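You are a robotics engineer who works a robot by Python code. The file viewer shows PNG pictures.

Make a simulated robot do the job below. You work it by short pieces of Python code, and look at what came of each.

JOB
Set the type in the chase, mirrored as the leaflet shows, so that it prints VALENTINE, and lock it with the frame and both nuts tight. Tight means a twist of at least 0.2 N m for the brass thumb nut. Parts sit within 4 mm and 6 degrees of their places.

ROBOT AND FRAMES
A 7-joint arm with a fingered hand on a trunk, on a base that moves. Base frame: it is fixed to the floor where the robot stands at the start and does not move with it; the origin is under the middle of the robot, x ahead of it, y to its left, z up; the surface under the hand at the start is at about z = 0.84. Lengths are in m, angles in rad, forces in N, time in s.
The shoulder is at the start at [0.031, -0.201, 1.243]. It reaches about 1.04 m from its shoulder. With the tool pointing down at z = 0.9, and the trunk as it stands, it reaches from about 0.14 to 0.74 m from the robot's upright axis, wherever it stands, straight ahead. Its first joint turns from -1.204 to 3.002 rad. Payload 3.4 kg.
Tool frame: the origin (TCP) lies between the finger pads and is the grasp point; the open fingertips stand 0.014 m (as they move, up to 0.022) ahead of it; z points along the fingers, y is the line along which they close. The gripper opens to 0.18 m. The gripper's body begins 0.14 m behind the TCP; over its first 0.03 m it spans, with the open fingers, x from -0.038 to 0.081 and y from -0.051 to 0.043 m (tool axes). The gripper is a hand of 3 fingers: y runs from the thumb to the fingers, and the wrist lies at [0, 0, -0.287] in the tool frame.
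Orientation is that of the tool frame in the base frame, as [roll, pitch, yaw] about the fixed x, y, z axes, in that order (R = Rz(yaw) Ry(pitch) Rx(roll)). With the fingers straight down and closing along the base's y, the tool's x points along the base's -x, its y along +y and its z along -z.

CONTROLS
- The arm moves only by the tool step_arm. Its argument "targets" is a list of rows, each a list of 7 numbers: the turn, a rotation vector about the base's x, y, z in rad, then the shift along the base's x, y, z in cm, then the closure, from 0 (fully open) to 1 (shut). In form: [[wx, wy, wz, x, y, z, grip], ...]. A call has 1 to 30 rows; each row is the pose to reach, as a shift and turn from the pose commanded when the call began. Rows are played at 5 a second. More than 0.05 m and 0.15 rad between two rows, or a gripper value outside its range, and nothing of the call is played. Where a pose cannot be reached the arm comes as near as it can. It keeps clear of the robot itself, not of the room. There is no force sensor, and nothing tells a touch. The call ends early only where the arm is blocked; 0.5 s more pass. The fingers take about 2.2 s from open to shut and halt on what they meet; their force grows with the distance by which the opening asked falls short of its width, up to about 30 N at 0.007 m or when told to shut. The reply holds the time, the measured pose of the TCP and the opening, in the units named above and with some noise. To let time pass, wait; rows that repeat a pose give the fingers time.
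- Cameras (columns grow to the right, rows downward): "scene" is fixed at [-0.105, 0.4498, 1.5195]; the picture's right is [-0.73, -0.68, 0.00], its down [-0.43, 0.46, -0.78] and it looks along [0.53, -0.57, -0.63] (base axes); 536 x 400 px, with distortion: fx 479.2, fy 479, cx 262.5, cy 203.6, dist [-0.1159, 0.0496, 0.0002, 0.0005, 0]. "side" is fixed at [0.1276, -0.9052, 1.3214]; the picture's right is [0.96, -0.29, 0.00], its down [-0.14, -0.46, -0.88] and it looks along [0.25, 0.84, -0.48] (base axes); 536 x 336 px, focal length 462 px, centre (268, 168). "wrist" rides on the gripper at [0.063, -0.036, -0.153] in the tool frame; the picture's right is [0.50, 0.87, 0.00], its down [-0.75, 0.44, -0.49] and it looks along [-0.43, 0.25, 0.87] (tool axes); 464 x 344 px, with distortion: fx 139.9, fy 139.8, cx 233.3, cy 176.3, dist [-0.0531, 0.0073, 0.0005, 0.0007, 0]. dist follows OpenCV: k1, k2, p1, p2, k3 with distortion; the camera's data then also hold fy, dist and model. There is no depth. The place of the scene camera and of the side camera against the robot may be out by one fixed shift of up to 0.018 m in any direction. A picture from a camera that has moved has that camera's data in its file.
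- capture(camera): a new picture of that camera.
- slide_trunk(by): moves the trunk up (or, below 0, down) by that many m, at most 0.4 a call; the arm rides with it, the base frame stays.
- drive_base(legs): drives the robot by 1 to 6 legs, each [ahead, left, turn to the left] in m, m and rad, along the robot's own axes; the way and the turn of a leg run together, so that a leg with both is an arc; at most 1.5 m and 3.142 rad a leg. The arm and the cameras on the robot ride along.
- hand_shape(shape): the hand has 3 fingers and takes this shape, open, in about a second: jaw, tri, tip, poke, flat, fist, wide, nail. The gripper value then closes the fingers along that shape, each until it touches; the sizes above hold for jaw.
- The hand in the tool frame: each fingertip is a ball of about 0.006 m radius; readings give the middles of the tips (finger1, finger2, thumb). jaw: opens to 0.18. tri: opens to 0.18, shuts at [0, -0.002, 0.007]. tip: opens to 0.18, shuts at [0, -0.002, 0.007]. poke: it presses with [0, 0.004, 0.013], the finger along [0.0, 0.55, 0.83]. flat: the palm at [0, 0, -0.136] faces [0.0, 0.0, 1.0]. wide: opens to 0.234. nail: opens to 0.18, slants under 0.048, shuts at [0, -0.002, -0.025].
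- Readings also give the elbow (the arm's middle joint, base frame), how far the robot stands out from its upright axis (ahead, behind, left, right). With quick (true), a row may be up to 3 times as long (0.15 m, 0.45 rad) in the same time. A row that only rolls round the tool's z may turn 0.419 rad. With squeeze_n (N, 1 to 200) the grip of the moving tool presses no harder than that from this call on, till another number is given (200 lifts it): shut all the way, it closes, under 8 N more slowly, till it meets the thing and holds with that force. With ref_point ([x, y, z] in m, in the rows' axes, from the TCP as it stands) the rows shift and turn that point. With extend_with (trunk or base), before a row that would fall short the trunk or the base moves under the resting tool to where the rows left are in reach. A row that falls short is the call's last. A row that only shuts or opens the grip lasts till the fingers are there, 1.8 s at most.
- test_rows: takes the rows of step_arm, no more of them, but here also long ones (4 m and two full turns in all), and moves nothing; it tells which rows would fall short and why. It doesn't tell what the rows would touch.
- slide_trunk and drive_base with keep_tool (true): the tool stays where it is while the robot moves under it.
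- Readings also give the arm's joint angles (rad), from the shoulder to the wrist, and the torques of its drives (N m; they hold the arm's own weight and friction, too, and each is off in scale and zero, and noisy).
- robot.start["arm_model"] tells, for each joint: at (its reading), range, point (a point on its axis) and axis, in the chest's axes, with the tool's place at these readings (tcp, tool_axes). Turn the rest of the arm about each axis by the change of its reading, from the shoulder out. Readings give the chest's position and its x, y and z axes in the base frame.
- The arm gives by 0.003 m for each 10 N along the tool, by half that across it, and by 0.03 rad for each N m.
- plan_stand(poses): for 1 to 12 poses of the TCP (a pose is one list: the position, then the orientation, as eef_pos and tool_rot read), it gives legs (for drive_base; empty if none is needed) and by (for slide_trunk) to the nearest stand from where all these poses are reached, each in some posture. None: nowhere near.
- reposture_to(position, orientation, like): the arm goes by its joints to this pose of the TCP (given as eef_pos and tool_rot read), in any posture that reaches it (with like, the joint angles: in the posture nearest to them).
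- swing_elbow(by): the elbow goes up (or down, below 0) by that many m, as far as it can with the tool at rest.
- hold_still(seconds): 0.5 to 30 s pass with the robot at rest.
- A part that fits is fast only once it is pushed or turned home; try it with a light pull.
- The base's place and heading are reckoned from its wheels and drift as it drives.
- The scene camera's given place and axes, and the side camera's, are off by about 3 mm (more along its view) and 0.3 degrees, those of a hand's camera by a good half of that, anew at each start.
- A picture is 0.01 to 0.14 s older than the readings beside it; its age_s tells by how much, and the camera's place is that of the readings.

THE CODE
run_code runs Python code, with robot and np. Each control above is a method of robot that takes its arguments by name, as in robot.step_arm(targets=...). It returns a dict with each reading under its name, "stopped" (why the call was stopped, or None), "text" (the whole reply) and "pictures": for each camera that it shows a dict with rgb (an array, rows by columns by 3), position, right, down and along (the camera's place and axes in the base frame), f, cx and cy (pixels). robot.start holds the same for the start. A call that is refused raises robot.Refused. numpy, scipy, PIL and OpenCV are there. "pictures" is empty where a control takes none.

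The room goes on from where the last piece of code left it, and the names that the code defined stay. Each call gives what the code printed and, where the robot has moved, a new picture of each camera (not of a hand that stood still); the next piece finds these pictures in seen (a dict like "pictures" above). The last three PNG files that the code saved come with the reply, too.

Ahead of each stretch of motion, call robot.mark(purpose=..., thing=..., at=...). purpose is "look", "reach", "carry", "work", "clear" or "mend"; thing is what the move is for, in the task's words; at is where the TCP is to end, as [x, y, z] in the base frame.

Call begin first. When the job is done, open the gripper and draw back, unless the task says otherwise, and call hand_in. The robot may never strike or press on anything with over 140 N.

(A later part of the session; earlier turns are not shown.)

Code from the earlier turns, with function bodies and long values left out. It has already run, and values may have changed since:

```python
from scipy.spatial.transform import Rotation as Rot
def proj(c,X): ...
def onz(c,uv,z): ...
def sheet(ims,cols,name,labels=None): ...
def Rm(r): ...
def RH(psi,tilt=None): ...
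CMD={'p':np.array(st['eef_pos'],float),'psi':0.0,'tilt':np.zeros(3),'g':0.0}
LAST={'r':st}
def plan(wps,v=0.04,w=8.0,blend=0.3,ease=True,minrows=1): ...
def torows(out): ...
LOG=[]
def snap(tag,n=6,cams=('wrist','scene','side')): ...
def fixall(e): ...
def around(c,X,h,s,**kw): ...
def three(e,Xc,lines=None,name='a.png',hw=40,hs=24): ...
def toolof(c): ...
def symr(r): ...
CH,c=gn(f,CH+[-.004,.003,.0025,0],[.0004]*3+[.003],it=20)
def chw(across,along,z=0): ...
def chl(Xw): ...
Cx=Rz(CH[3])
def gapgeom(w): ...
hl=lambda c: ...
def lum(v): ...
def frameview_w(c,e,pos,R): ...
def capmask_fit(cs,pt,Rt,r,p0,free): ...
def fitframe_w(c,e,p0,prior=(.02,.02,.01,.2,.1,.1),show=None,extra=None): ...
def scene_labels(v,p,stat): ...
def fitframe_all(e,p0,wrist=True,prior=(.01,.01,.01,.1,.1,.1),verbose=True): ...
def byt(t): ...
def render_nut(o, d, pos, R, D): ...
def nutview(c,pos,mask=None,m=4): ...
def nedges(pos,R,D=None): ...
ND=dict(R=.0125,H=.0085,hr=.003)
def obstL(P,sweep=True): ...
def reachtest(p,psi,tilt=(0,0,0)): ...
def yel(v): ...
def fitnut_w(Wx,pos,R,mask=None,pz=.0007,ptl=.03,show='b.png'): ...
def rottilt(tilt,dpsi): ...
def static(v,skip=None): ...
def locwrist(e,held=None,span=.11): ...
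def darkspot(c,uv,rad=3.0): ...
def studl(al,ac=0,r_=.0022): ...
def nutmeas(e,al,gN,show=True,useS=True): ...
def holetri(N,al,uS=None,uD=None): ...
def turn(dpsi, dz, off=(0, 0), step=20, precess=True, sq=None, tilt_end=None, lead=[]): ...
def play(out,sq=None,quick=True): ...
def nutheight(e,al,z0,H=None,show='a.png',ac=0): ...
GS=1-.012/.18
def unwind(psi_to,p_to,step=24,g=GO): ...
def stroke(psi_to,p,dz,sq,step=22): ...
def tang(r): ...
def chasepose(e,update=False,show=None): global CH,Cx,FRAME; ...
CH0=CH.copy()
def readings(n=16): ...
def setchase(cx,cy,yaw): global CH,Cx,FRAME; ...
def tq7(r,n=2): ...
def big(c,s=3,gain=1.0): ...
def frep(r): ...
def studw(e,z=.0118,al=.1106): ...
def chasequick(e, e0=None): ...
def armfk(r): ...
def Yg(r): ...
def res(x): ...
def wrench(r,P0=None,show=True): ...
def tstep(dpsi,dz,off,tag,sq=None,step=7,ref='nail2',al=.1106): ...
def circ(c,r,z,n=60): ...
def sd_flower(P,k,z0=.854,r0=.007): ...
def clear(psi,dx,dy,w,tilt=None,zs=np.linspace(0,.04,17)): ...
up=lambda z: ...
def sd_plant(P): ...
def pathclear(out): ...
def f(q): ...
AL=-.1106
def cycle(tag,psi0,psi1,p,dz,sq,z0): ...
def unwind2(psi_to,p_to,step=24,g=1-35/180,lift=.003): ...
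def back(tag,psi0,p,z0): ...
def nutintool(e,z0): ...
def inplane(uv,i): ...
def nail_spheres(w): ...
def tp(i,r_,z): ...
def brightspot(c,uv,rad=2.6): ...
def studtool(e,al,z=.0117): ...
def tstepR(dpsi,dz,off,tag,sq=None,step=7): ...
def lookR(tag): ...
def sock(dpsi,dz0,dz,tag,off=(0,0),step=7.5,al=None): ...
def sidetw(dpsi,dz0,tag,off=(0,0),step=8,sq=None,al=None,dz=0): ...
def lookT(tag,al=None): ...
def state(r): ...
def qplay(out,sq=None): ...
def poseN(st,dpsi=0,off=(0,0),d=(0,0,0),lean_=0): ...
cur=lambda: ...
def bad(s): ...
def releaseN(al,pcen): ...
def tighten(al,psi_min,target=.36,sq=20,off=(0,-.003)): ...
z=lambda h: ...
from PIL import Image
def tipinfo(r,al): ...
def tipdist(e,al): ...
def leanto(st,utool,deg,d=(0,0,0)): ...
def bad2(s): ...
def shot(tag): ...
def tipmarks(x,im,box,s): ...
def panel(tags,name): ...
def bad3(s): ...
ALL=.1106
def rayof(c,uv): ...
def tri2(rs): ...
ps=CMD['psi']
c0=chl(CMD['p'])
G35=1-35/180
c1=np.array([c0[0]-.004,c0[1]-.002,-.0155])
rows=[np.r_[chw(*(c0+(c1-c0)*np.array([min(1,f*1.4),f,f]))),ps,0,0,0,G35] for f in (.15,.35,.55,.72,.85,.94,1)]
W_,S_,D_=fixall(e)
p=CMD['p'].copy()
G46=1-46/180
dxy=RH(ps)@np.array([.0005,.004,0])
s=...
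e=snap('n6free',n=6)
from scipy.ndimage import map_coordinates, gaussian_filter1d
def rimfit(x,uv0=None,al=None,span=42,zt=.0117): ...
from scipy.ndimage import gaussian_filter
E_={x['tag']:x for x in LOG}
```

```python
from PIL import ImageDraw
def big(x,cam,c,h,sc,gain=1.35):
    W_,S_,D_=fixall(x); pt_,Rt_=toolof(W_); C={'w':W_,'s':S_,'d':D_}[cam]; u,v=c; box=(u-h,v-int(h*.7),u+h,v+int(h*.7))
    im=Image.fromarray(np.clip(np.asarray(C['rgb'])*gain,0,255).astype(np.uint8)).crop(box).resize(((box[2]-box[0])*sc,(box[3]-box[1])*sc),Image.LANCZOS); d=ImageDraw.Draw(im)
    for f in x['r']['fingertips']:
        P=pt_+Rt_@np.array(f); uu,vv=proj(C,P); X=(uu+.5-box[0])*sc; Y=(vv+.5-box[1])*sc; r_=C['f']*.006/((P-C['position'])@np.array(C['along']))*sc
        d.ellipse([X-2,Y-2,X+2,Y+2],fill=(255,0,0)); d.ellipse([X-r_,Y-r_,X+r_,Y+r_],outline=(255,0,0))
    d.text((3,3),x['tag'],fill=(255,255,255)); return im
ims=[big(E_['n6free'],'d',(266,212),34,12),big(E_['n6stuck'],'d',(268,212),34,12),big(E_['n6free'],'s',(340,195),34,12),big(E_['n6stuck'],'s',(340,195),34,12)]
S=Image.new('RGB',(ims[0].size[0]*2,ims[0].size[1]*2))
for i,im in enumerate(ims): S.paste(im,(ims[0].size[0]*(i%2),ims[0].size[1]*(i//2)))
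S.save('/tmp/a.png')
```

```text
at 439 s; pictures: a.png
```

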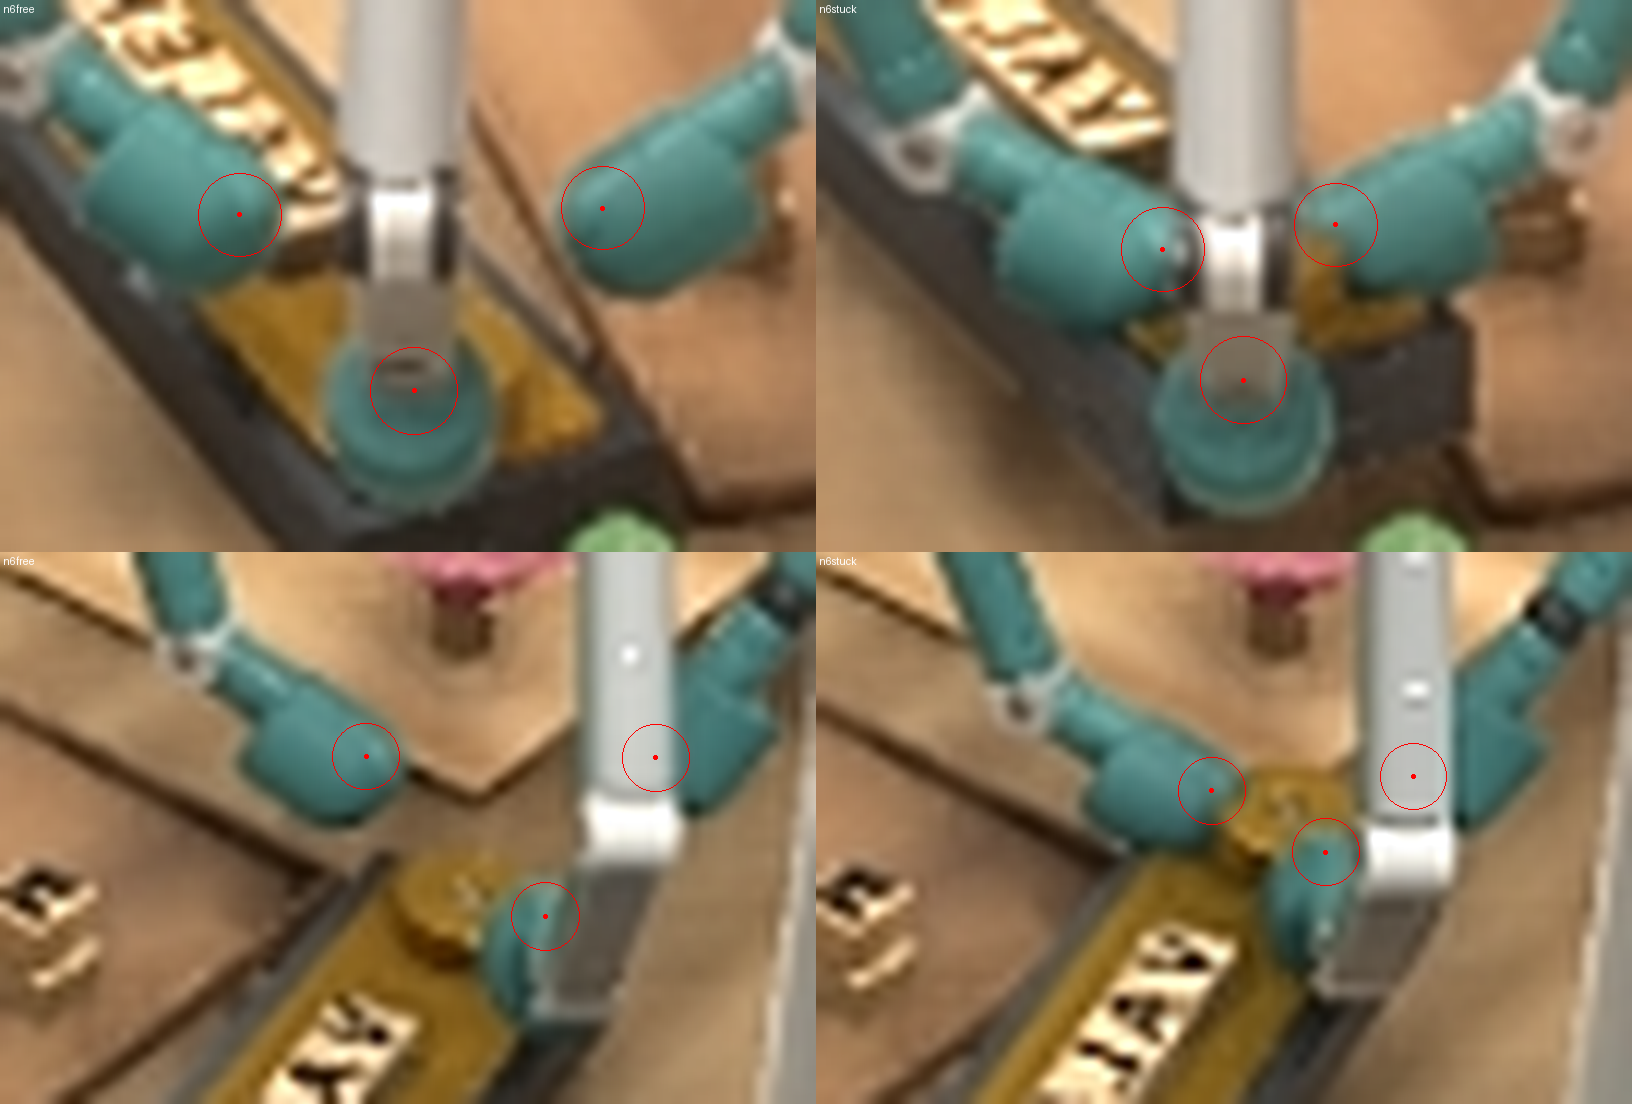

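```python
def strip(tags,name,al):
    cols=[]
    for t in tags:
        x=E_[t]; W_,S_,D_=fixall(x); pt_,Rt_=toolof(W_)
        try: uv=rimfit(x)[0]
        except Exception: uv=proj(W_,np.r_[pt_[:2],CH[2]+.0117])
        c=onz(W_,uv,CH[2]+.0117); col=[]
        for cam,h in ((W_,17),(S_,11),(D_,12)):
            u,v=proj(cam,c).round().astype(int); box=(u-h,v-h,u+h,v+h)
            im=Image.fromarray(np.clip(np.asarray(cam['rgb'])*1.3,0,255).astype(np.uint8)).crop(box).resize((250,250),Image.LANCZOS); ImageDraw.Draw(im).text((3,3),t,fill=(255,255,255)); col.append(im)
        cols.append(col)
    S=Image.new('RGB',(250*len(cols),750))
    for i,col in enumerate(cols):
        for j,im in enumerate(col): S.paste(im,(250*i,250*j))
    S.save('/tmp/'+name)
strip(['onNR','turnR1','turnR2b','turnR3b','turnR4b','rimR0','n6R0'],'a.png',AL)
strip(['onNL2','backL1','turnL2','turnL3','turnL4','lowL','n5L0'],'b.png',ALL)
for t in ('sockR1','sockR2','sideR1','sideR2','sideR3','rimR1','rimR2','rimR3','rimR4','turnR1','turnR2','turnR3','turnR4a','turnR4','turnL1','turnL2','turnL3','turnL4','turnL5','tightL1','twL1','nailL5','nailL6','nailL7'):
    x=E_[t]; s_=state(x['r']); err=np.degrees(Rot.from_matrix(Rm(x['r'])@RH(x['cmd']['psi'],x['cmd']['tilt']).T).as_rotvec())[2]
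    print('%-8s'%t,'tg',s_['tg'].round(1),'tw %.2f err %.2f'%(s_['tw'],err),'q7 torque',x['r']['joint torques'][6],'F',s_['F'].round(1),'tilt',x['cmd']['tilt'].round(1))
```

```text
sockR1   tg [-0.2  1.3 -0.5] tw 0.10 err 0.02 q7 torque 0.01 F [ 0.1 -1.3 22.4] tilt [0. 0. 0.]
sockR2   tg [-2.4 -0.3  0.4] tw 0.18 err 0.40 q7 torque 0.09 F [-0.9  1.6 33.8] tilt [0. 0. 0.]
sideR1   tg [ 2.2 -2.2  0.2] tw 0.12 err -0.16 q7 torque 0.03 F [-0.2 -1.7 14.2] tilt [0. 0. 0.]
sideR2   tg [-4.6 -9.2 -0.5] tw 0.16 err 0.29 q7 torque 0.08 F [ 0.1 -2.1 32. ] tilt [0. 0. 0.]
sideR3   tg [-4.2 -7.8  0.6] tw 0.15 err 0.18 q7 torque 0.05 F [ 0.6 -1.5 20.6] tilt [0. 0. 0.]
rimR1    tg [-0.1 -0.6  0.4] tw -0.05 err 0.15 q7 torque -0.15 F [-1.6  1.3  9. ] tilt [0. 0. 0.]
rimR2    tg [-0.1 -1.2  0.9] tw 0.24 err 0.47 q7 torque 0.14 F [-0.2  0.6  2.1] tilt [0. 0. 0.]
rimR3    tg [3.3 0.1 0.9] tw 0.20 err 0.24 q7 torque 0.13 F [ 2.9 -3.   4.3] tilt [0. 0. 0.]
rimR4    tg [-1.1 -3.3  0.6] tw 0.10 err 0.07 q7 torque 0.02 F [ 3.6 -2.   3.8] tilt [0. 0. 0.]
turnR1   tg [-0.8  1.7 -0.2] tw 0.02 err -0.22 q7 torque -0.07 F [-2.7  0.5  1.7] tilt [0. 0. 0.]
turnR2   tg [-1.7  6.1  0.3] tw 0.13 err -0.05 q7 torque 0.03 F [-0.3  0.9  1.8] tilt [0. 0. 0.]
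turnR3   tg [-2.9  3.2 -0.2] tw 0.15 err -0.24 q7 torque 0.06 F [-3.2  3.9 -1.4] tilt [0. 0. 0.]
turnR4a  tg [-0.3  0.   0.7] tw 0.18 err -0.23 q7 torque 0.07 F [ 2.7 -1.2 -1.8] tilt [0. 0. 0.]
turnR4   tg [-1.3 -1.5 -0.3] tw 0.19 err 0.11 q7 torque 0.1 F [ 1.2 -0.8  1.7] tilt [0. 0. 0.]
turnL1   tg [ 0.7  1.7 -0.4] tw 0.08 err 0.15 q7 torque -0.01 F [0.2 1.3 1.4] tilt [1.6 1.2 0. ]
turnL2   tg [-0.9  0.3  0.3] tw 0.02 err -0.21 q7 torque -0.06 F [-0.2 -1.5  0.2] tilt [0. 0. 0.]
turnL3   tg [-0.5  0.4 -0.2] tw 0.01 err -0.03 q7 torque -0.08 F [-0.8  1.6 -2.4] tilt [0. 0. 0.]
turnL4   tg [ 1.  -0.1  0.4] tw 0.04 err 0.08 q7 torque -0.05 F [-1.6  1.  -4.9] tilt [0. 0. 0.]
turnL5   tg [-2.5  1.  -0.1] tw 0.16 err -0.26 q7 torque 0.07 F [ 2.2  3.8 -1.8] tilt [0. 0. 0.]
tightL1  tg [-4.3 -4.3  0.2] tw 0.20 err 0.29 q7 torque 0.12 F [-0.4  1.3 -3.6] tilt [0. 0. 0.]
twL1     tg [-0.8 -2.5  0.2] tw 0.16 err 0.40 q7 torque 0.07 F [-5.2 -0.8 -0.2] tilt [0. 0. 0.]
nailL5   tg [-2.3 -2.9  0. ] tw 0.04 err 0.05 q7 torque -0.04 F [-2.6  1.  -3. ] tilt [0. 0. 0.]
nailL6   tg [-5.  -2.9  0.1] tw 0.22 err 0.59 q7 torque 0.12 F [-6.2  3.   4.9] tilt [0. 0. 0.]
nailL7   tg [-5.  -0.6  0.1] tw 0.48 err 0.96 q7 torque 0.39 F [-4.3  5.7  3.3] tilt [0. 0. 0.]
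at 439 s; pictures: a.png, b.png
```

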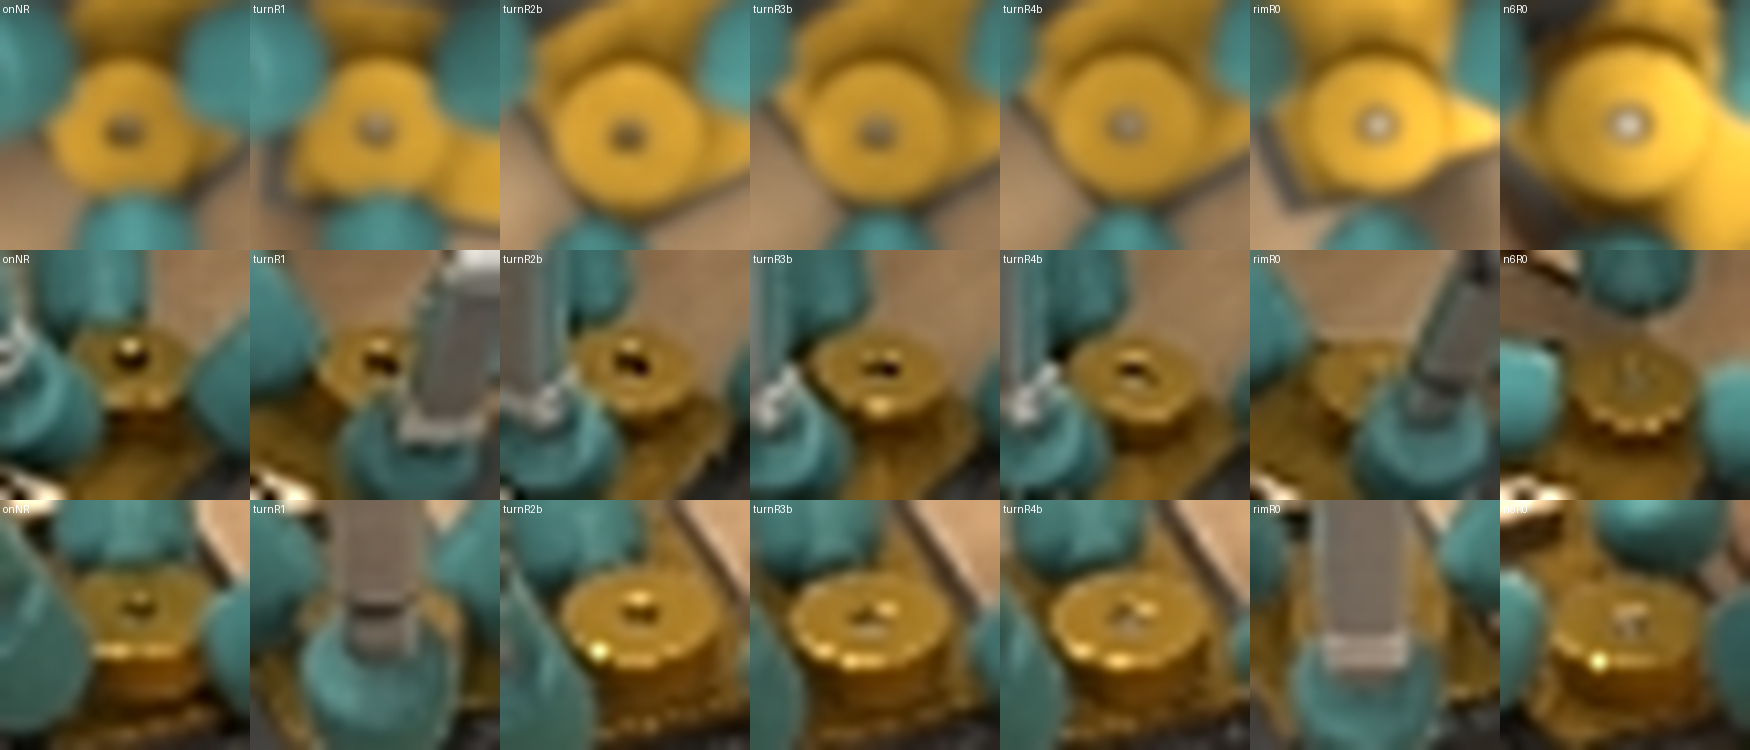

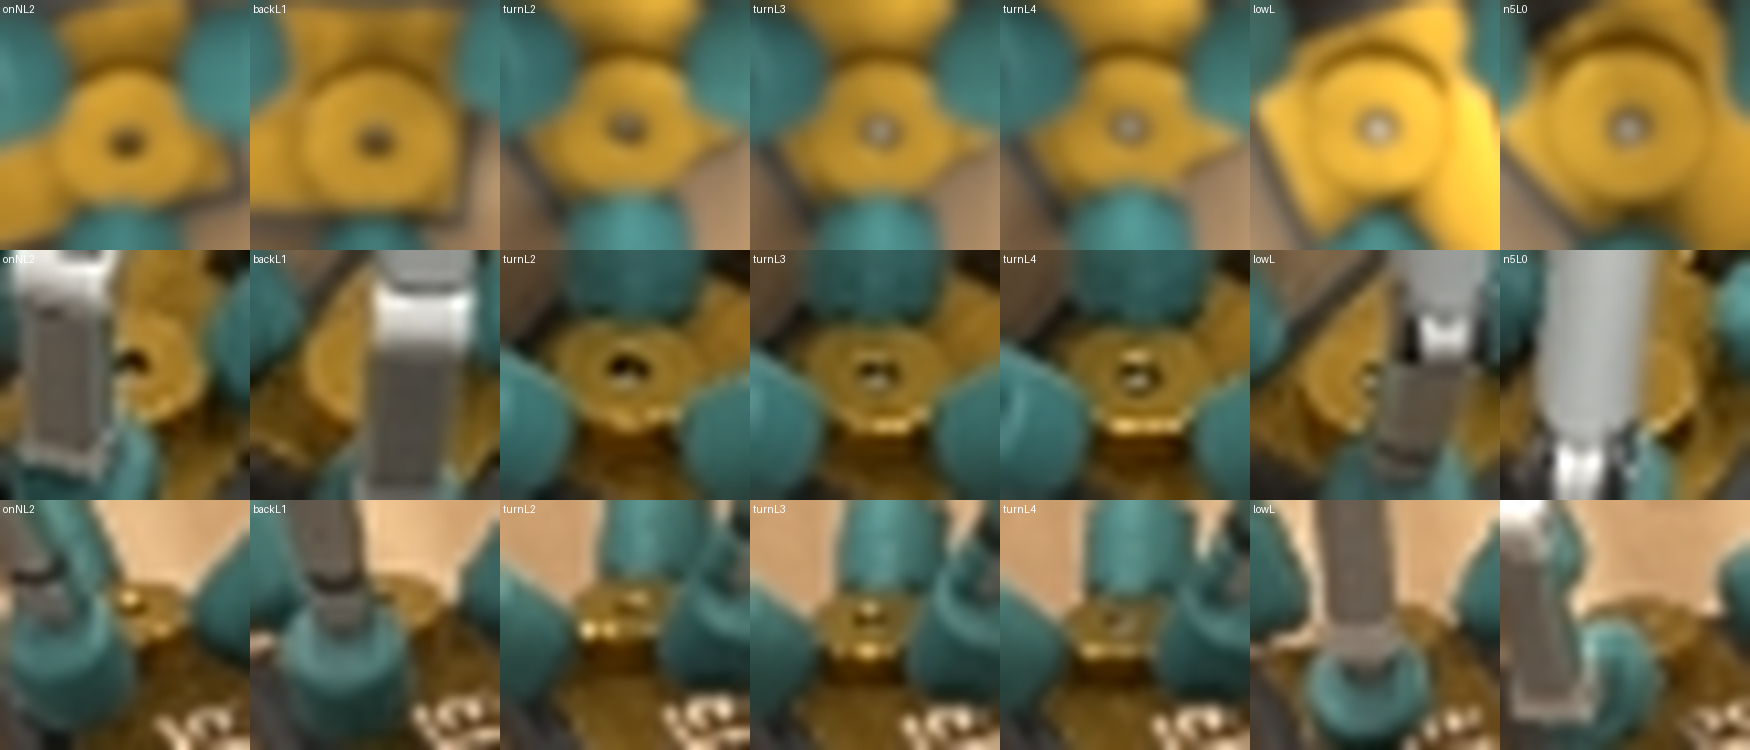

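```python
e=E_['n6free']
W_,S_,D_=fixall(e); uv=brightspot(W_,(234.5,173.7)); print('right stud by wrist',(chl(onz(W_,uv,CH[2]+.0117))*1e3).round(1))
print('left stud by scene',(chl(onz(S_,brightspot(S_,(296.3,261.5)),CH[2]+.0117))*1e3).round(1), 'before',(chl(onz(fixall(E_['n4off'])[1],brightspot(fixall(E_['n4off'])[1],(297.4,261)),CH[2]+.0117))*1e3).round(1))
keepCH=CH.copy()
CH[:2]+=(Cx@np.array([.002,.004,0]))[:2]
chasepose(e,update=True); chasepose(e,update=True); print(CH,np.degrees(CH[3]),'moved',(Cx.T@(CH[:3]-keepCH[:3])*1e3).round(1),'from start',np.linalg.norm(CH[:2]-CH0[:2]))
print('right stud by wrist',(chl(onz(W_,uv,CH[2]+.0117))*1e3).round(1))
for t in ('turnR3b','turnR3','turnR4b','gripR4','turnR4a','turnR4','rimR0','rimR1','turnL3','turnL4','turnL5'):
    x=E_[t]; Wx=fixall(x)[0]; pt_,Rt_=toolof(Wx)
    try:
        P=onz(Wx,rimfit(x)[0],CH[2]+.0117); print(t,'psi %.0f'%x['cmd']['psi'],'cmd-stud',((x['cmd']['p']-P)*1e3).round(1)[:2],'tcp-stud',((pt_-P)*1e3).round(1)[:2],'cmd z %.1f read z %.1f'%((x['cmd']['p'][2]-CH[2])*1e3,(x['r']['eef_pos'][2]-CH[2])*1e3))
    except Exception as ex: print(t,ex)
print(GS,180*(1-GS))
```

```text
right stud by wrist [   1.1 -106.4   11.7]
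left stud by scene [  3.8 115.   11.7] before [  0.2 111.   11.7]
chase: left stud [1.3 1.2] right stud [0.  1.2] yaw -0.34 32.5
chase: left stud [0. 0.] right stud [-0. -0.] yaw 0.0 32.4
[ 0.2953 -0.1585  0.8562  0.1849] 10.595254375329638 moved [2.6 5.2 0. ] from start 0.02538576645003216
right stud by wrist [  -0.9 -111.5   11.7]
turnR3b psi 300 cmd-stud [ 0.2 -0.2] tcp-stud [-0.7  0.8] cmd z 19.0 read z 20.8
turnR3 psi -12 cmd-stud [ 0.4 -2.5] tcp-stud [-1.7 -2.5] cmd z 18.6 read z 19.7
turnR4b psi 300 cmd-stud [-0.1 -2.6] tcp-stud [-0.4 -0.8] cmd z 19.0 read z 21.2
gripR4 psi 300 cmd-stud [-0.4 -2.4] tcp-stud [-0.1 -0.9] cmd z 19.0 read z 20.2
turnR4a psi 85 cmd-stud [ 2.3 -0.6] tcp-stud [2.4 1.7] cmd z 18.1 read z 19.5
turnR4 psi -10 cmd-stud [ 1. -3.] tcp-stud [ 0.4 -2.4] cmd z 17.3 read z 19.5
rimR0 psi 225 cmd-stud [ 0.1 -1. ] tcp-stud [-0.5  0.9] cmd z 22.2 read z 23.9
rimR1 psi 225 cmd-stud [ 2.1 -0.9] tcp-stud [-0.1  0. ] cmd z 14.4 read z 19.4
turnL3 psi 40 cmd-stud [ 0.7 -0.5] tcp-stud [0.2 0.8] cmd z 18.8 read z 18.4
turnL4 psi 40 cmd-stud [ 0.7 -1.5] tcp-stud [-0.5 -0.7] cmd z 18.8 read z 19.3
turnL5 psi 40 cmd-stud [ 1.6 -0.9] tcp-stud [1.3 0.5] cmd z 18.7 read z 19.2
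0.9333333333333333 11.999999999999996
at 439 s; pictures: none, as the robot has not moved
```

```python
studR=chw(-.0004,-.1110,0)
pUp=chw(0,-.085,.056)
outA=plan([dict(p=pUp,psi=45.)],v=.015,w=12.)
print(len(outA),robot.test_rows(targets=torows(outA))['text'])
keep=dict(CMD); CMD.update(p=pUp.copy(),psi=45.,g=0.)
pH=studR+[0.0003,-.0015,.030]; pG=studR+[0.0003,-.0015,.019]; G35=1-35/180
outC=[]; psis=[48,54,63,76,94,116,140,164,188,212,236,260,280,293,298,298]
for i,a in enumerate(psis):
    g=min(G35,(i+1)*.11); b=np.clip((i-4)/7,0,1); b=b*b*(3-2*b); p=pUp+(pH-pUp)*b
    if i>=12: p=pH+(pG-pH)*[.25,.6,.9,1][i-12]
    outC.append(np.r_[p,a,0,0,0,g])
print(pathclear([np.r_[pUp,45,0,0,0,0]]+outC))
lag=[np.r_[k[:7],outC[max(0,i-2)][7] if i>=2 else 0] for i,k in enumerate(outC)]; print(pathclear(lag))
CMD.update(keep)
```

```text
7 every row is in reach
fingertips at the last pose, as now bent (base frame): [[0.281, -0.248, 0.939], [0.317, -0.211, 0.939], [0.331, -0.262, 0.939]]
[[80. 85. 95. 83. 69. 58. 59. 71. 85. 74. 51. 42. 51. 67. 75. 70. 70.]
 [29. 37. 48. 62. 79. 91. 76. 69. 65. 66. 74. 58. 47. 44. 46. 46. 46.]]
[[86. 96. 80. 61. 42. 39. 57. 81. 73. 51. 42. 51. 67. 75. 70. 70.]
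 [32. 39. 54. 74. 88. 66. 52. 54. 64. 74. 58. 47. 44. 46. 46. 46.]]
at 439 s; pictures: scene, wrist, side
```

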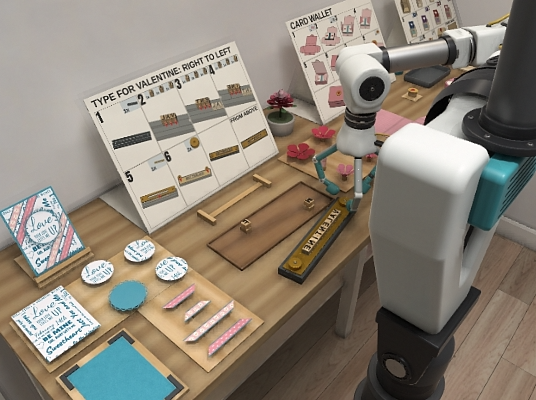

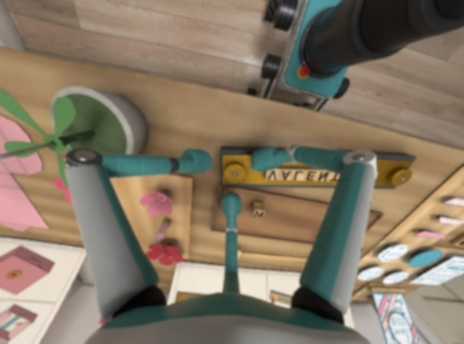

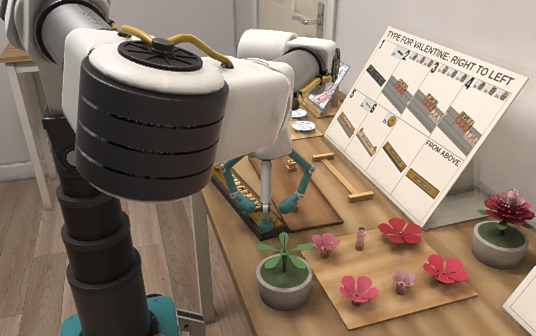

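```python
robot.mark(purpose='mend',thing='brass thumb nut',at=[float(x) for x in pG])
r=play(outA)
r=robot.hand_shape(shape='jaw'); LAST['r']=r; CMD['g']=0.; print(r['stopped'],r['width'])
r=play(outC,sq=30); frep(r); wrench(r)
e=snap('j7R0',n=4); studtool(e,AL); print(tipinfo(r,AL)); print(rimfit(e)); three(e,chw(0,AL,.010),hw=40,hs=20)
```

```text
t 441.2 stopped None pos [0.3096, -0.2405, 0.9134] err mm [-1.4  1.5  1.2] rot err deg [ 0.15  0.15 -0.1 ] w 0.0462 q [1.328, 1.295, -1.374, 2.36, -1.679, 1.573, 1.843]
None 0.1777
t 445.7 stopped None pos [0.315, -0.2669, 0.8759] err mm [-0.7  2.3  0.7] rot err deg [0.21 0.22 0.03] w 0.0339 q [1.279, 1.356, -1.454, 2.306, -1.759, 1.468, -2.676]
   w 0.0339 rad [23.6, 23.7, 22.8] tang [0.2, -0.9, 0.1] z [6.6 6.4 7. ] tq [10.01, 4.93, 7.17, 1.88, 0.6, -0.01, -0.08]
   F base [ 0.4 -0.1  0.6] F tool [-0.2  0.3 -0.6] cw twist 0.004 +- [0.31 0.38 0.95 0.05]
   stud px [230.3 164.5] from tool axis: chase axes [-0.8 -1.  -7.9] tool axes [-0.7 -1.   7.9]
t 445.7 w 0.0339 rad [23.6 23.7 22.8] z [6.6 6.4 7. ] tipH [13.1 13.1 12.7] rr [23.9 23.  23.3] F [-0.2  0.3 -0.6] tw 0.00
(array([230.2981, 164.5203]), np.float64(0.45521824497147123), np.float64(13.09999999999997), np.float64(0.19215378456610388), np.float64(14.999999999999957))
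at 446 s; pictures: scene, wrist, side, a.png
```

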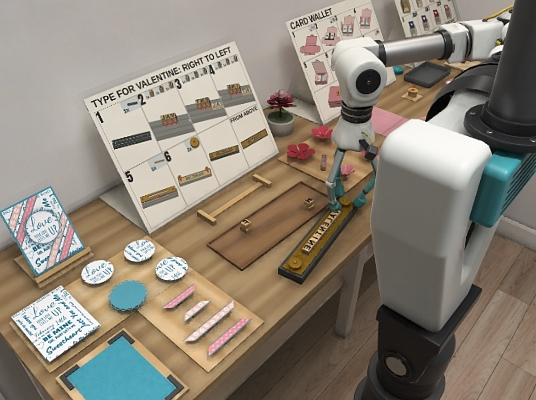

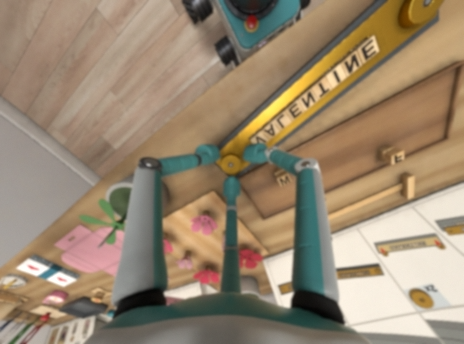

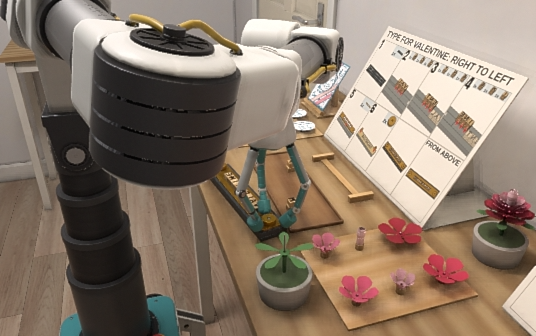

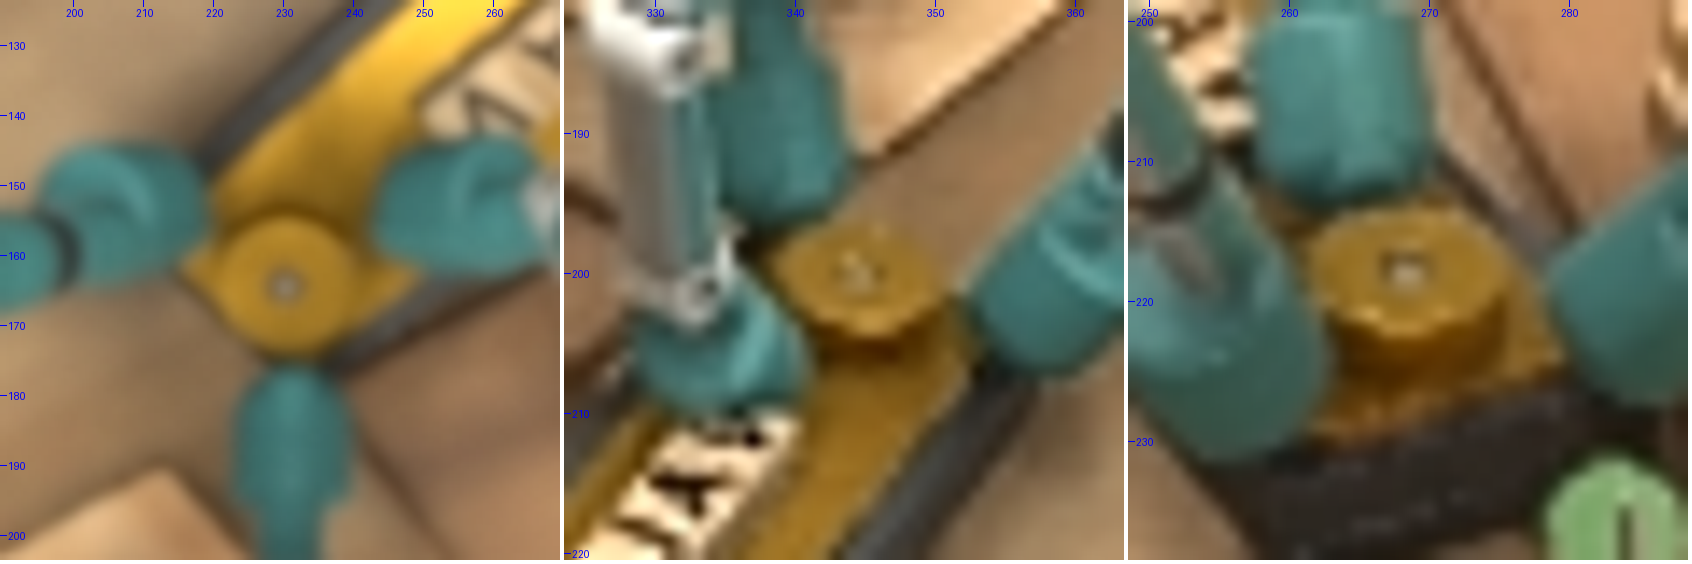

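```python
pS_=CMD['p']+Cx@np.array([-.0005,-.0006,-.0003]); G16=1-15/180
robot.mark(purpose='work',thing='brass thumb nut',at=[float(x) for x in pS_])
s=qplay([np.r_[pS_,CMD['psi'],0,0,0,G16]]*2,sq=8)
def rollrows(dpsi,dz=0,step=20):
    n=int(np.ceil(abs(dpsi)/step))+1; w=np.ones(n); w[0]=w[-1]=.5; s_=np.cumsum(w)/w.sum()
    return [np.r_[CMD['p']+[0,0,dz*a],CMD['psi']+dpsi*a,CMD['tilt'],CMD['g']] for a in s_]
s=qplay(rollrows(-45,step=15))
e=snap('j7R1',n=2); tipdist(e,AL); three(e,chw(0,AL,.010),hw=40,hs=20)
```

```text
t 447.1 psi 298 tw 0.01 err -0.09 rad [14.  14.6 13.5] tang [-0.6 -1.1 -1. ] z [6.7 6.2 7.7] F [-1.4  0.7 -1.1] h 12.6 w 0.0164
t 448.6 psi 253 tw 0.17 err 0.11 rad [12.9 13.9 14.3] tang [-1.5 -6.2 -0.1] z [6.3 7.1 6.7] F [-4.   0.4 -1.4] h 13.4 w 0.0175
j7R1 stud px [230.5 165.7] stud in tool [-2.   0.   7.9] tip dist [14.8 14.1 14.5] tip over nut top [1.6 0.8 1.2] stud chase [  -0.5 -111.5   11.7]
at 449 s; pictures: scene, wrist, side, a.png
```

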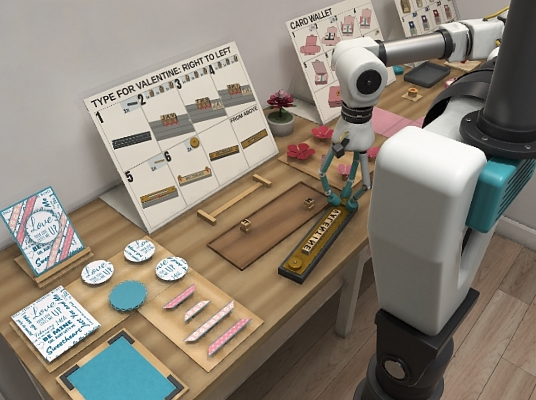

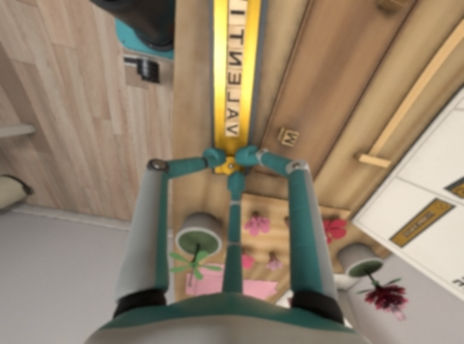

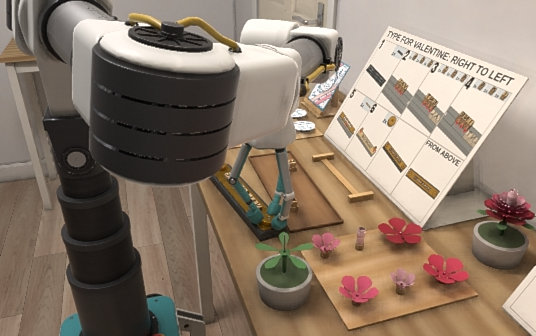

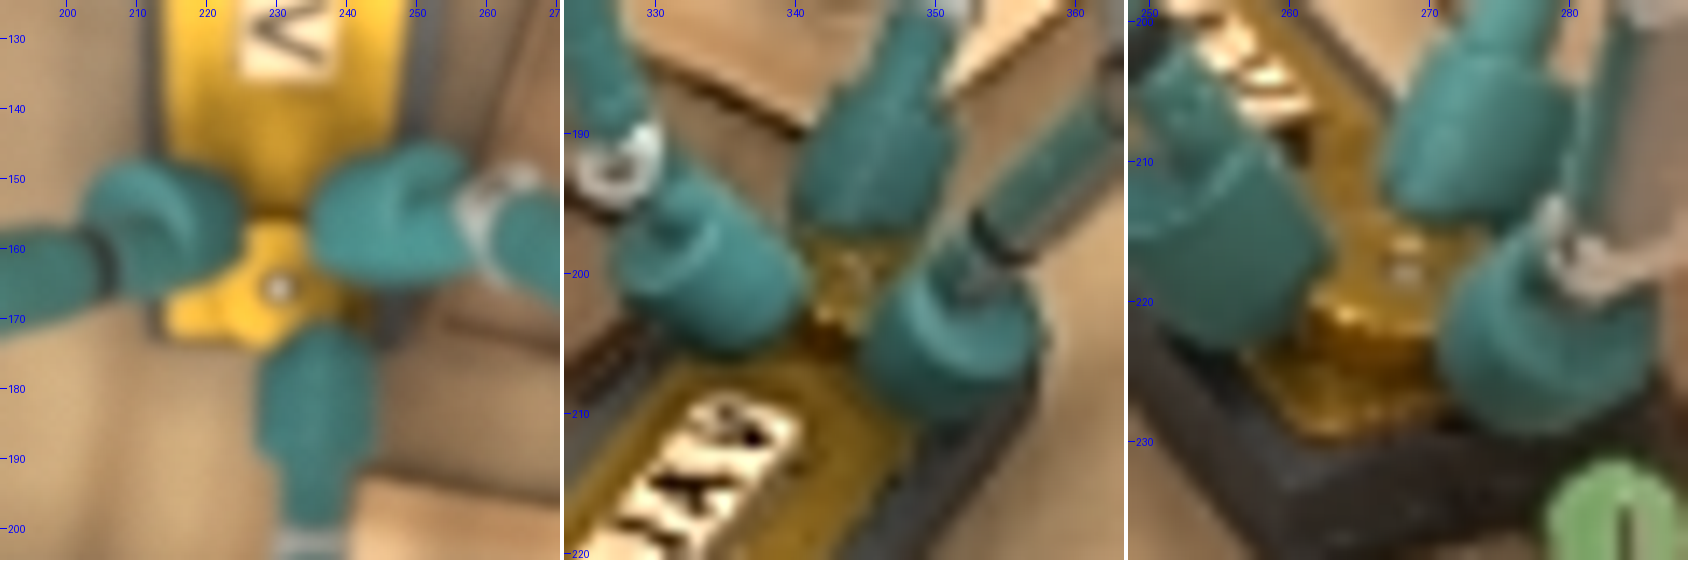

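```python
def big2(x,cam,h,sc,al=AL,gain=1.35,c=None):
    W_,S_,D_=fixall(x); pt_,Rt_=toolof(W_); C={'w':W_,'s':S_,'d':D_}[cam]
    if c is None: c=onz(W_,rimfit(x)[0],CH[2]+.0117)
    u,v=proj(C,c).round().astype(int); box=(u-h,v-h,u+h,v+int(h*.6))
    im=Image.fromarray(np.clip(np.asarray(C['rgb'])*gain,0,255).astype(np.uint8)).crop(box).resize(((box[2]-box[0])*sc,(box[3]-box[1])*sc),Image.LANCZOS); d=ImageDraw.Draw(im)
    px=lambda P:tuple((proj(C,P)+.5-box[:2])*sc)
    for f in x['r']['fingertips']:
        P=pt_+Rt_@np.array(f); X,Y=px(P); r_=C['f']*.006/((P-C['position'])@np.array(C['along']))*sc
        d.ellipse([X-2,Y-2,X+2,Y+2],fill=(255,0,0)); d.ellipse([X-r_,Y-r_,X+r_,Y+r_],outline=(255,0,0))
    for z,col in ((0,(0,0,255)),(-.0085,(0,255,0))): d.line([px(c+[.0125*np.cos(a),.0125*np.sin(a),z]) for a in np.linspace(0,2*np.pi,40)],fill=col)
    d.text((3,3),x['tag'],fill=(255,255,255)); return im
E_={x['tag']:x for x in LOG}
ims=[big2(E_[t],c,22,13) for c in 'ds' for t in ('j7R0','j7R1','gripR4')]
S=Image.new('RGB',(ims[0].size[0]*3,ims[0].size[1]*2))
for i,im in enumerate(ims): S.paste(im,(ims[0].size[0]*(i%3),ims[0].size[1]*(i//3)))
S.save('/tmp/a.png')
print(LAST['r']['text'])
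```

```text
time_s: 448.6
eef_pos: [0.3152, -0.2655, 0.8763]
tool_rot: [-3.139, -0.003, 1.276]
width: 0.0175
shape: jaw
fingertips: [[0.0119, 0.0051, 0.0063], [-0.0089, 0.0123, 0.0071], [-0.0001, -0.0143, 0.0067]]
joint angles: [1.382, 1.368, -1.539, 2.318, -1.738, 1.457, -1.888]
joint torques: [9.65, 5.84, 6.82, 0.73, 0.28, 1.03, 0.07]
elbow: [0.1388, -0.5705, 1.2106]
joints allow a turn about the tool's z of: [4.887, -1.047]
trunk travel left (down, up): [-0.345, 0.197]
robot x, y, heading: [0.0033, -0.0032, 0.0]
stands out: [0.42, 0.256, 0.238, 0.649]
chest position: [0.0149, -0.0053, 1.2346]
chest axes: [[0.999, 0.0003, -0.0438], [-0.0001, 1.0, 0.0045], [0.0438, -0.0044, 0.999]]
at 449 s; pictures: a.png
```

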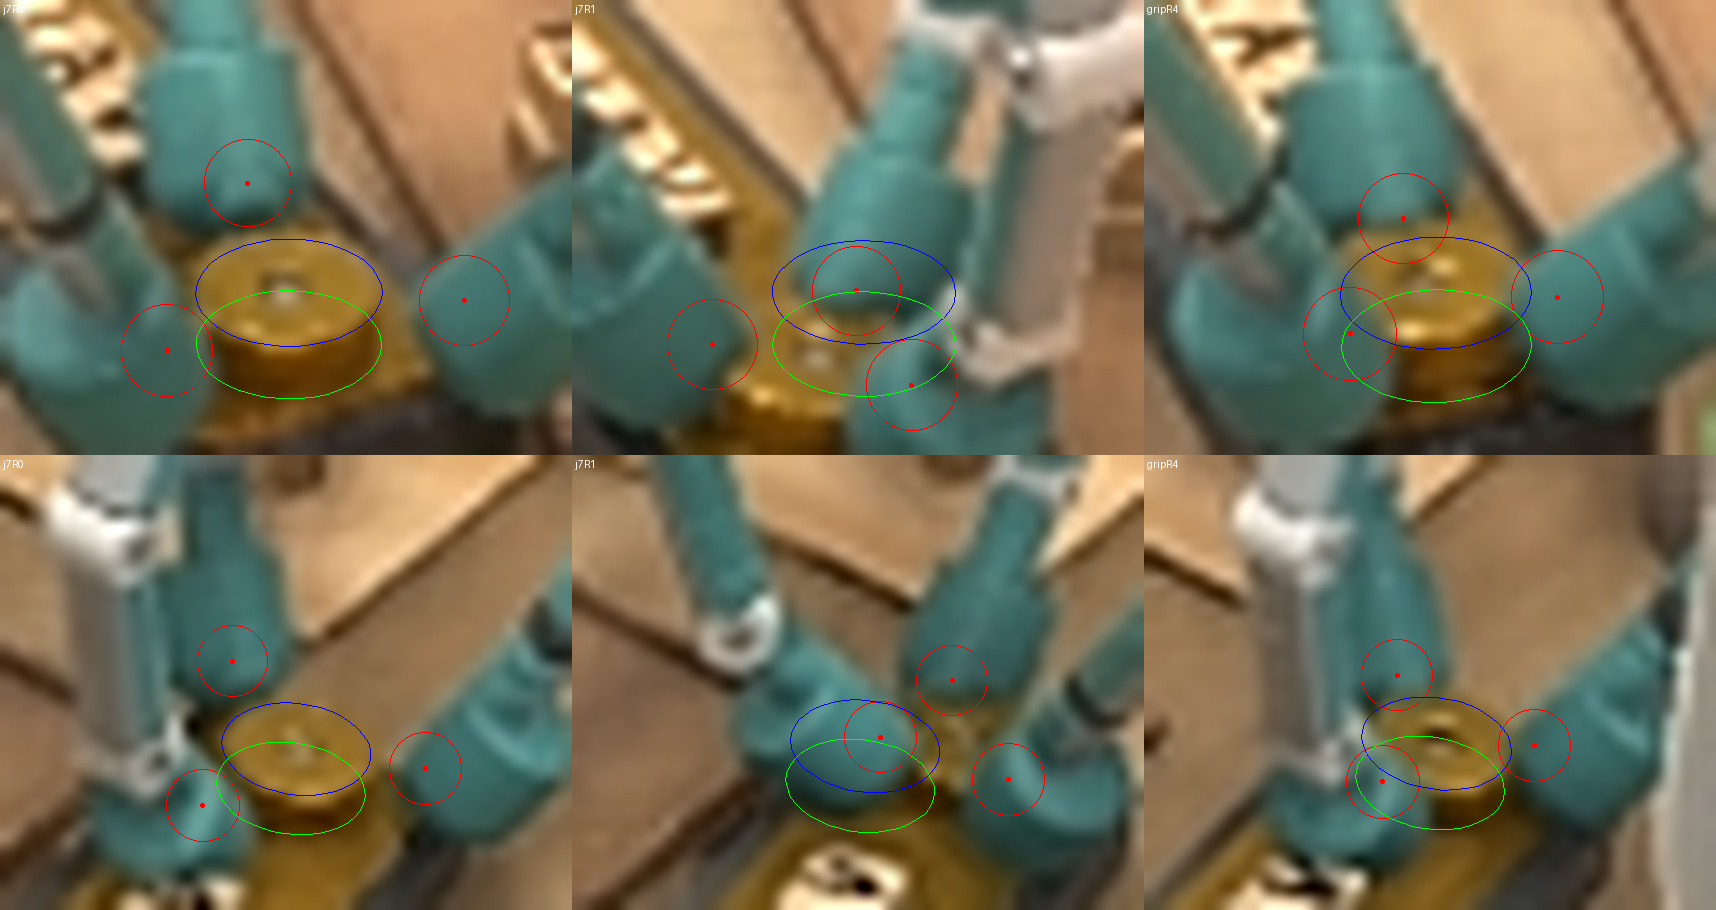

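```python
def poseJ(st,dpsi,off,d=(0,0,0)):
    a=np.array([off[0],off[1],.007]); piv=st[:3]+RH(st[3])@a; return np.r_[piv+np.array(d)-RH(st[3]+dpsi)@a,st[3]+dpsi,st[4:]]
hist7=[]; shots=[]
for i in range(3):
    F=RH(CMD['psi'])@np.r_[s['F'][:2],0]; n=np.linalg.norm(F); sh=-F/n*max(0,n-2)*.0003 if n>2 else np.zeros(3)
    k1=poseJ(cur(),-5,(-.001,-.002),sh*.5); k2=poseJ(k1,-5,(-.001,-.002),sh*.5); s=qplay([k1,k2],sq=10); hist7.append(s); shots.append(shot('j7T%d'%i))
    if s['tw']>.38 or s['rad'].mean()<11.5 or abs(s['tg']).max()>10: break
box=(200,133,266,199); S=Image.new('RGB',(396*3,396))
for i,x in enumerate(shots[:3]):
    im=Image.fromarray(np.clip(np.asarray(x['wrist']['rgb']),0,255).astype(np.uint8)).crop(box).resize((396,396),Image.BICUBIC); S.paste(tipmarks(x,im,box,6),(396*(i%3),396*(i//3)))
S.save('/tmp/a.png')
```

```text
t 449.7 psi 243 tw 0.28 err 0.20 rad [12.9 15.9 12.8] tang [-1.5 -1.5 -0.1] z [6.3 7.  6. ] F [-2.1  2.4 -0.9] h 13.4 w 0.0181
t 450.5 psi 233 tw 0.30 err 0.46 rad [14.1 16.1 12.8] tang [-3.  -1.9 -0.1] z [6.3 7.3 6. ] F [-2.3  0.9  0.1] h 13.4 w 0.0181
t 451.3 psi 223 tw 0.32 err 0.55 rad [13.1 14.5 12.8] tang [-4.5 -2.7 -0.1] z [6.2 6.8 6. ] F [-3.   1.4 -1.3] h 14.1 w 0.0181
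at 451 s; pictures: scene, wrist, side, a.png
```

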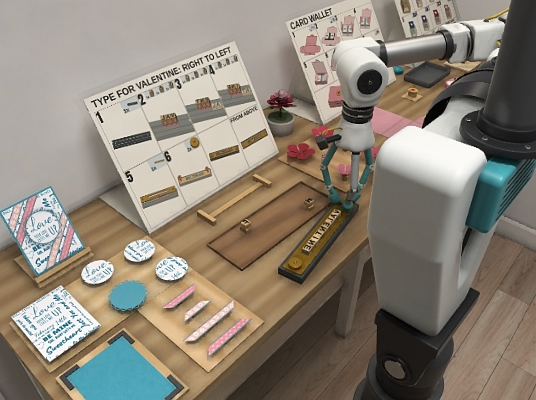

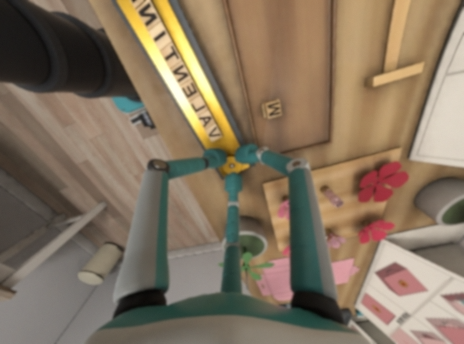

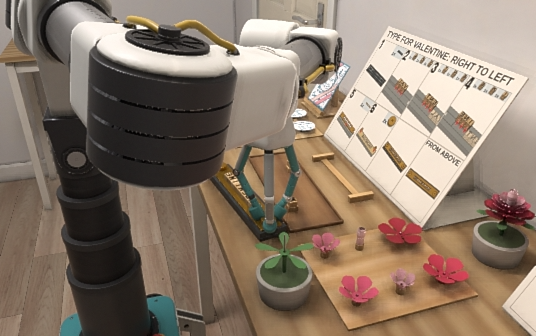

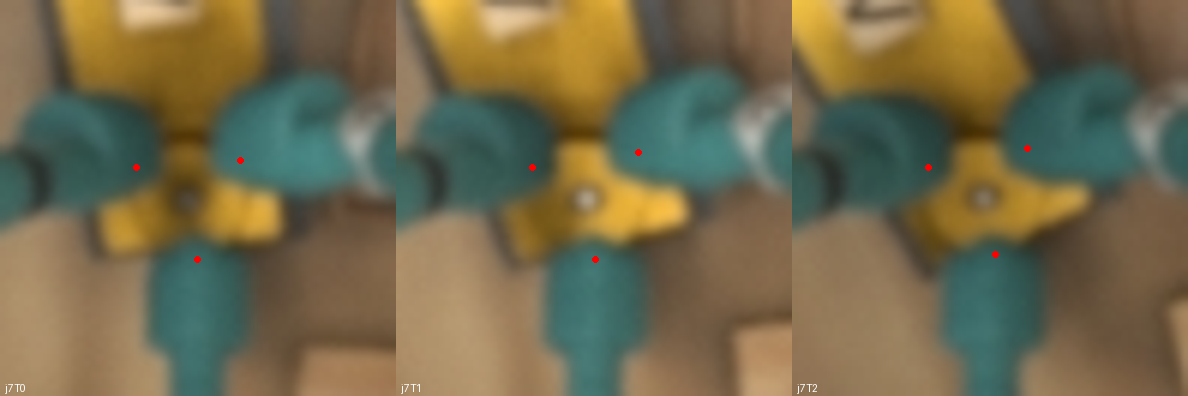

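```python
shots=[]
for i in range(5):
    F=RH(CMD['psi'])@np.r_[s['F'][:2],0]; n=np.linalg.norm(F); sh=-F/n*max(0,n-2)*.0003 if n>2 else np.zeros(3)
    if s['F'][2]>-3.5 and i<3: sh=sh+[0,0,.0006]
    k1=poseJ(cur(),-7.5,(-.001,-.002),sh*.5); k2=poseJ(k1,-7.5,(-.001,-.002),sh*.5); s=qplay([k1,k2]); hist7.append(s); shots.append(shot('j7U%d'%i))
    if s['tw']>.40 or s['rad'].mean()<11.8 or abs(s['tg']).max()>10 or s['tw']<.12: break
box=(200,133,266,199); S=Image.new('RGB',(396*3,396*2))
for i,x in enumerate(shots[:6]):
    im=Image.fromarray(np.clip(np.asarray(x['wrist']['rgb']),0,255).astype(np.uint8)).crop(box).resize((396,396),Image.BICUBIC); S.paste(tipmarks(x,im,box,6),(396*(i%3),396*(i//3)))
S.save('/tmp/a.png')
```

```text
t 452.2 psi 208 tw 0.41 err 0.48 rad [12.8 15.8 12.8] tang [-5.4 -3.8 -0.1] z [6.6 7.2 6. ] F [-2.   3.2 -3.1] h 14.1 w 0.0181
at 452 s; pictures: scene, wrist, side, a.png
```

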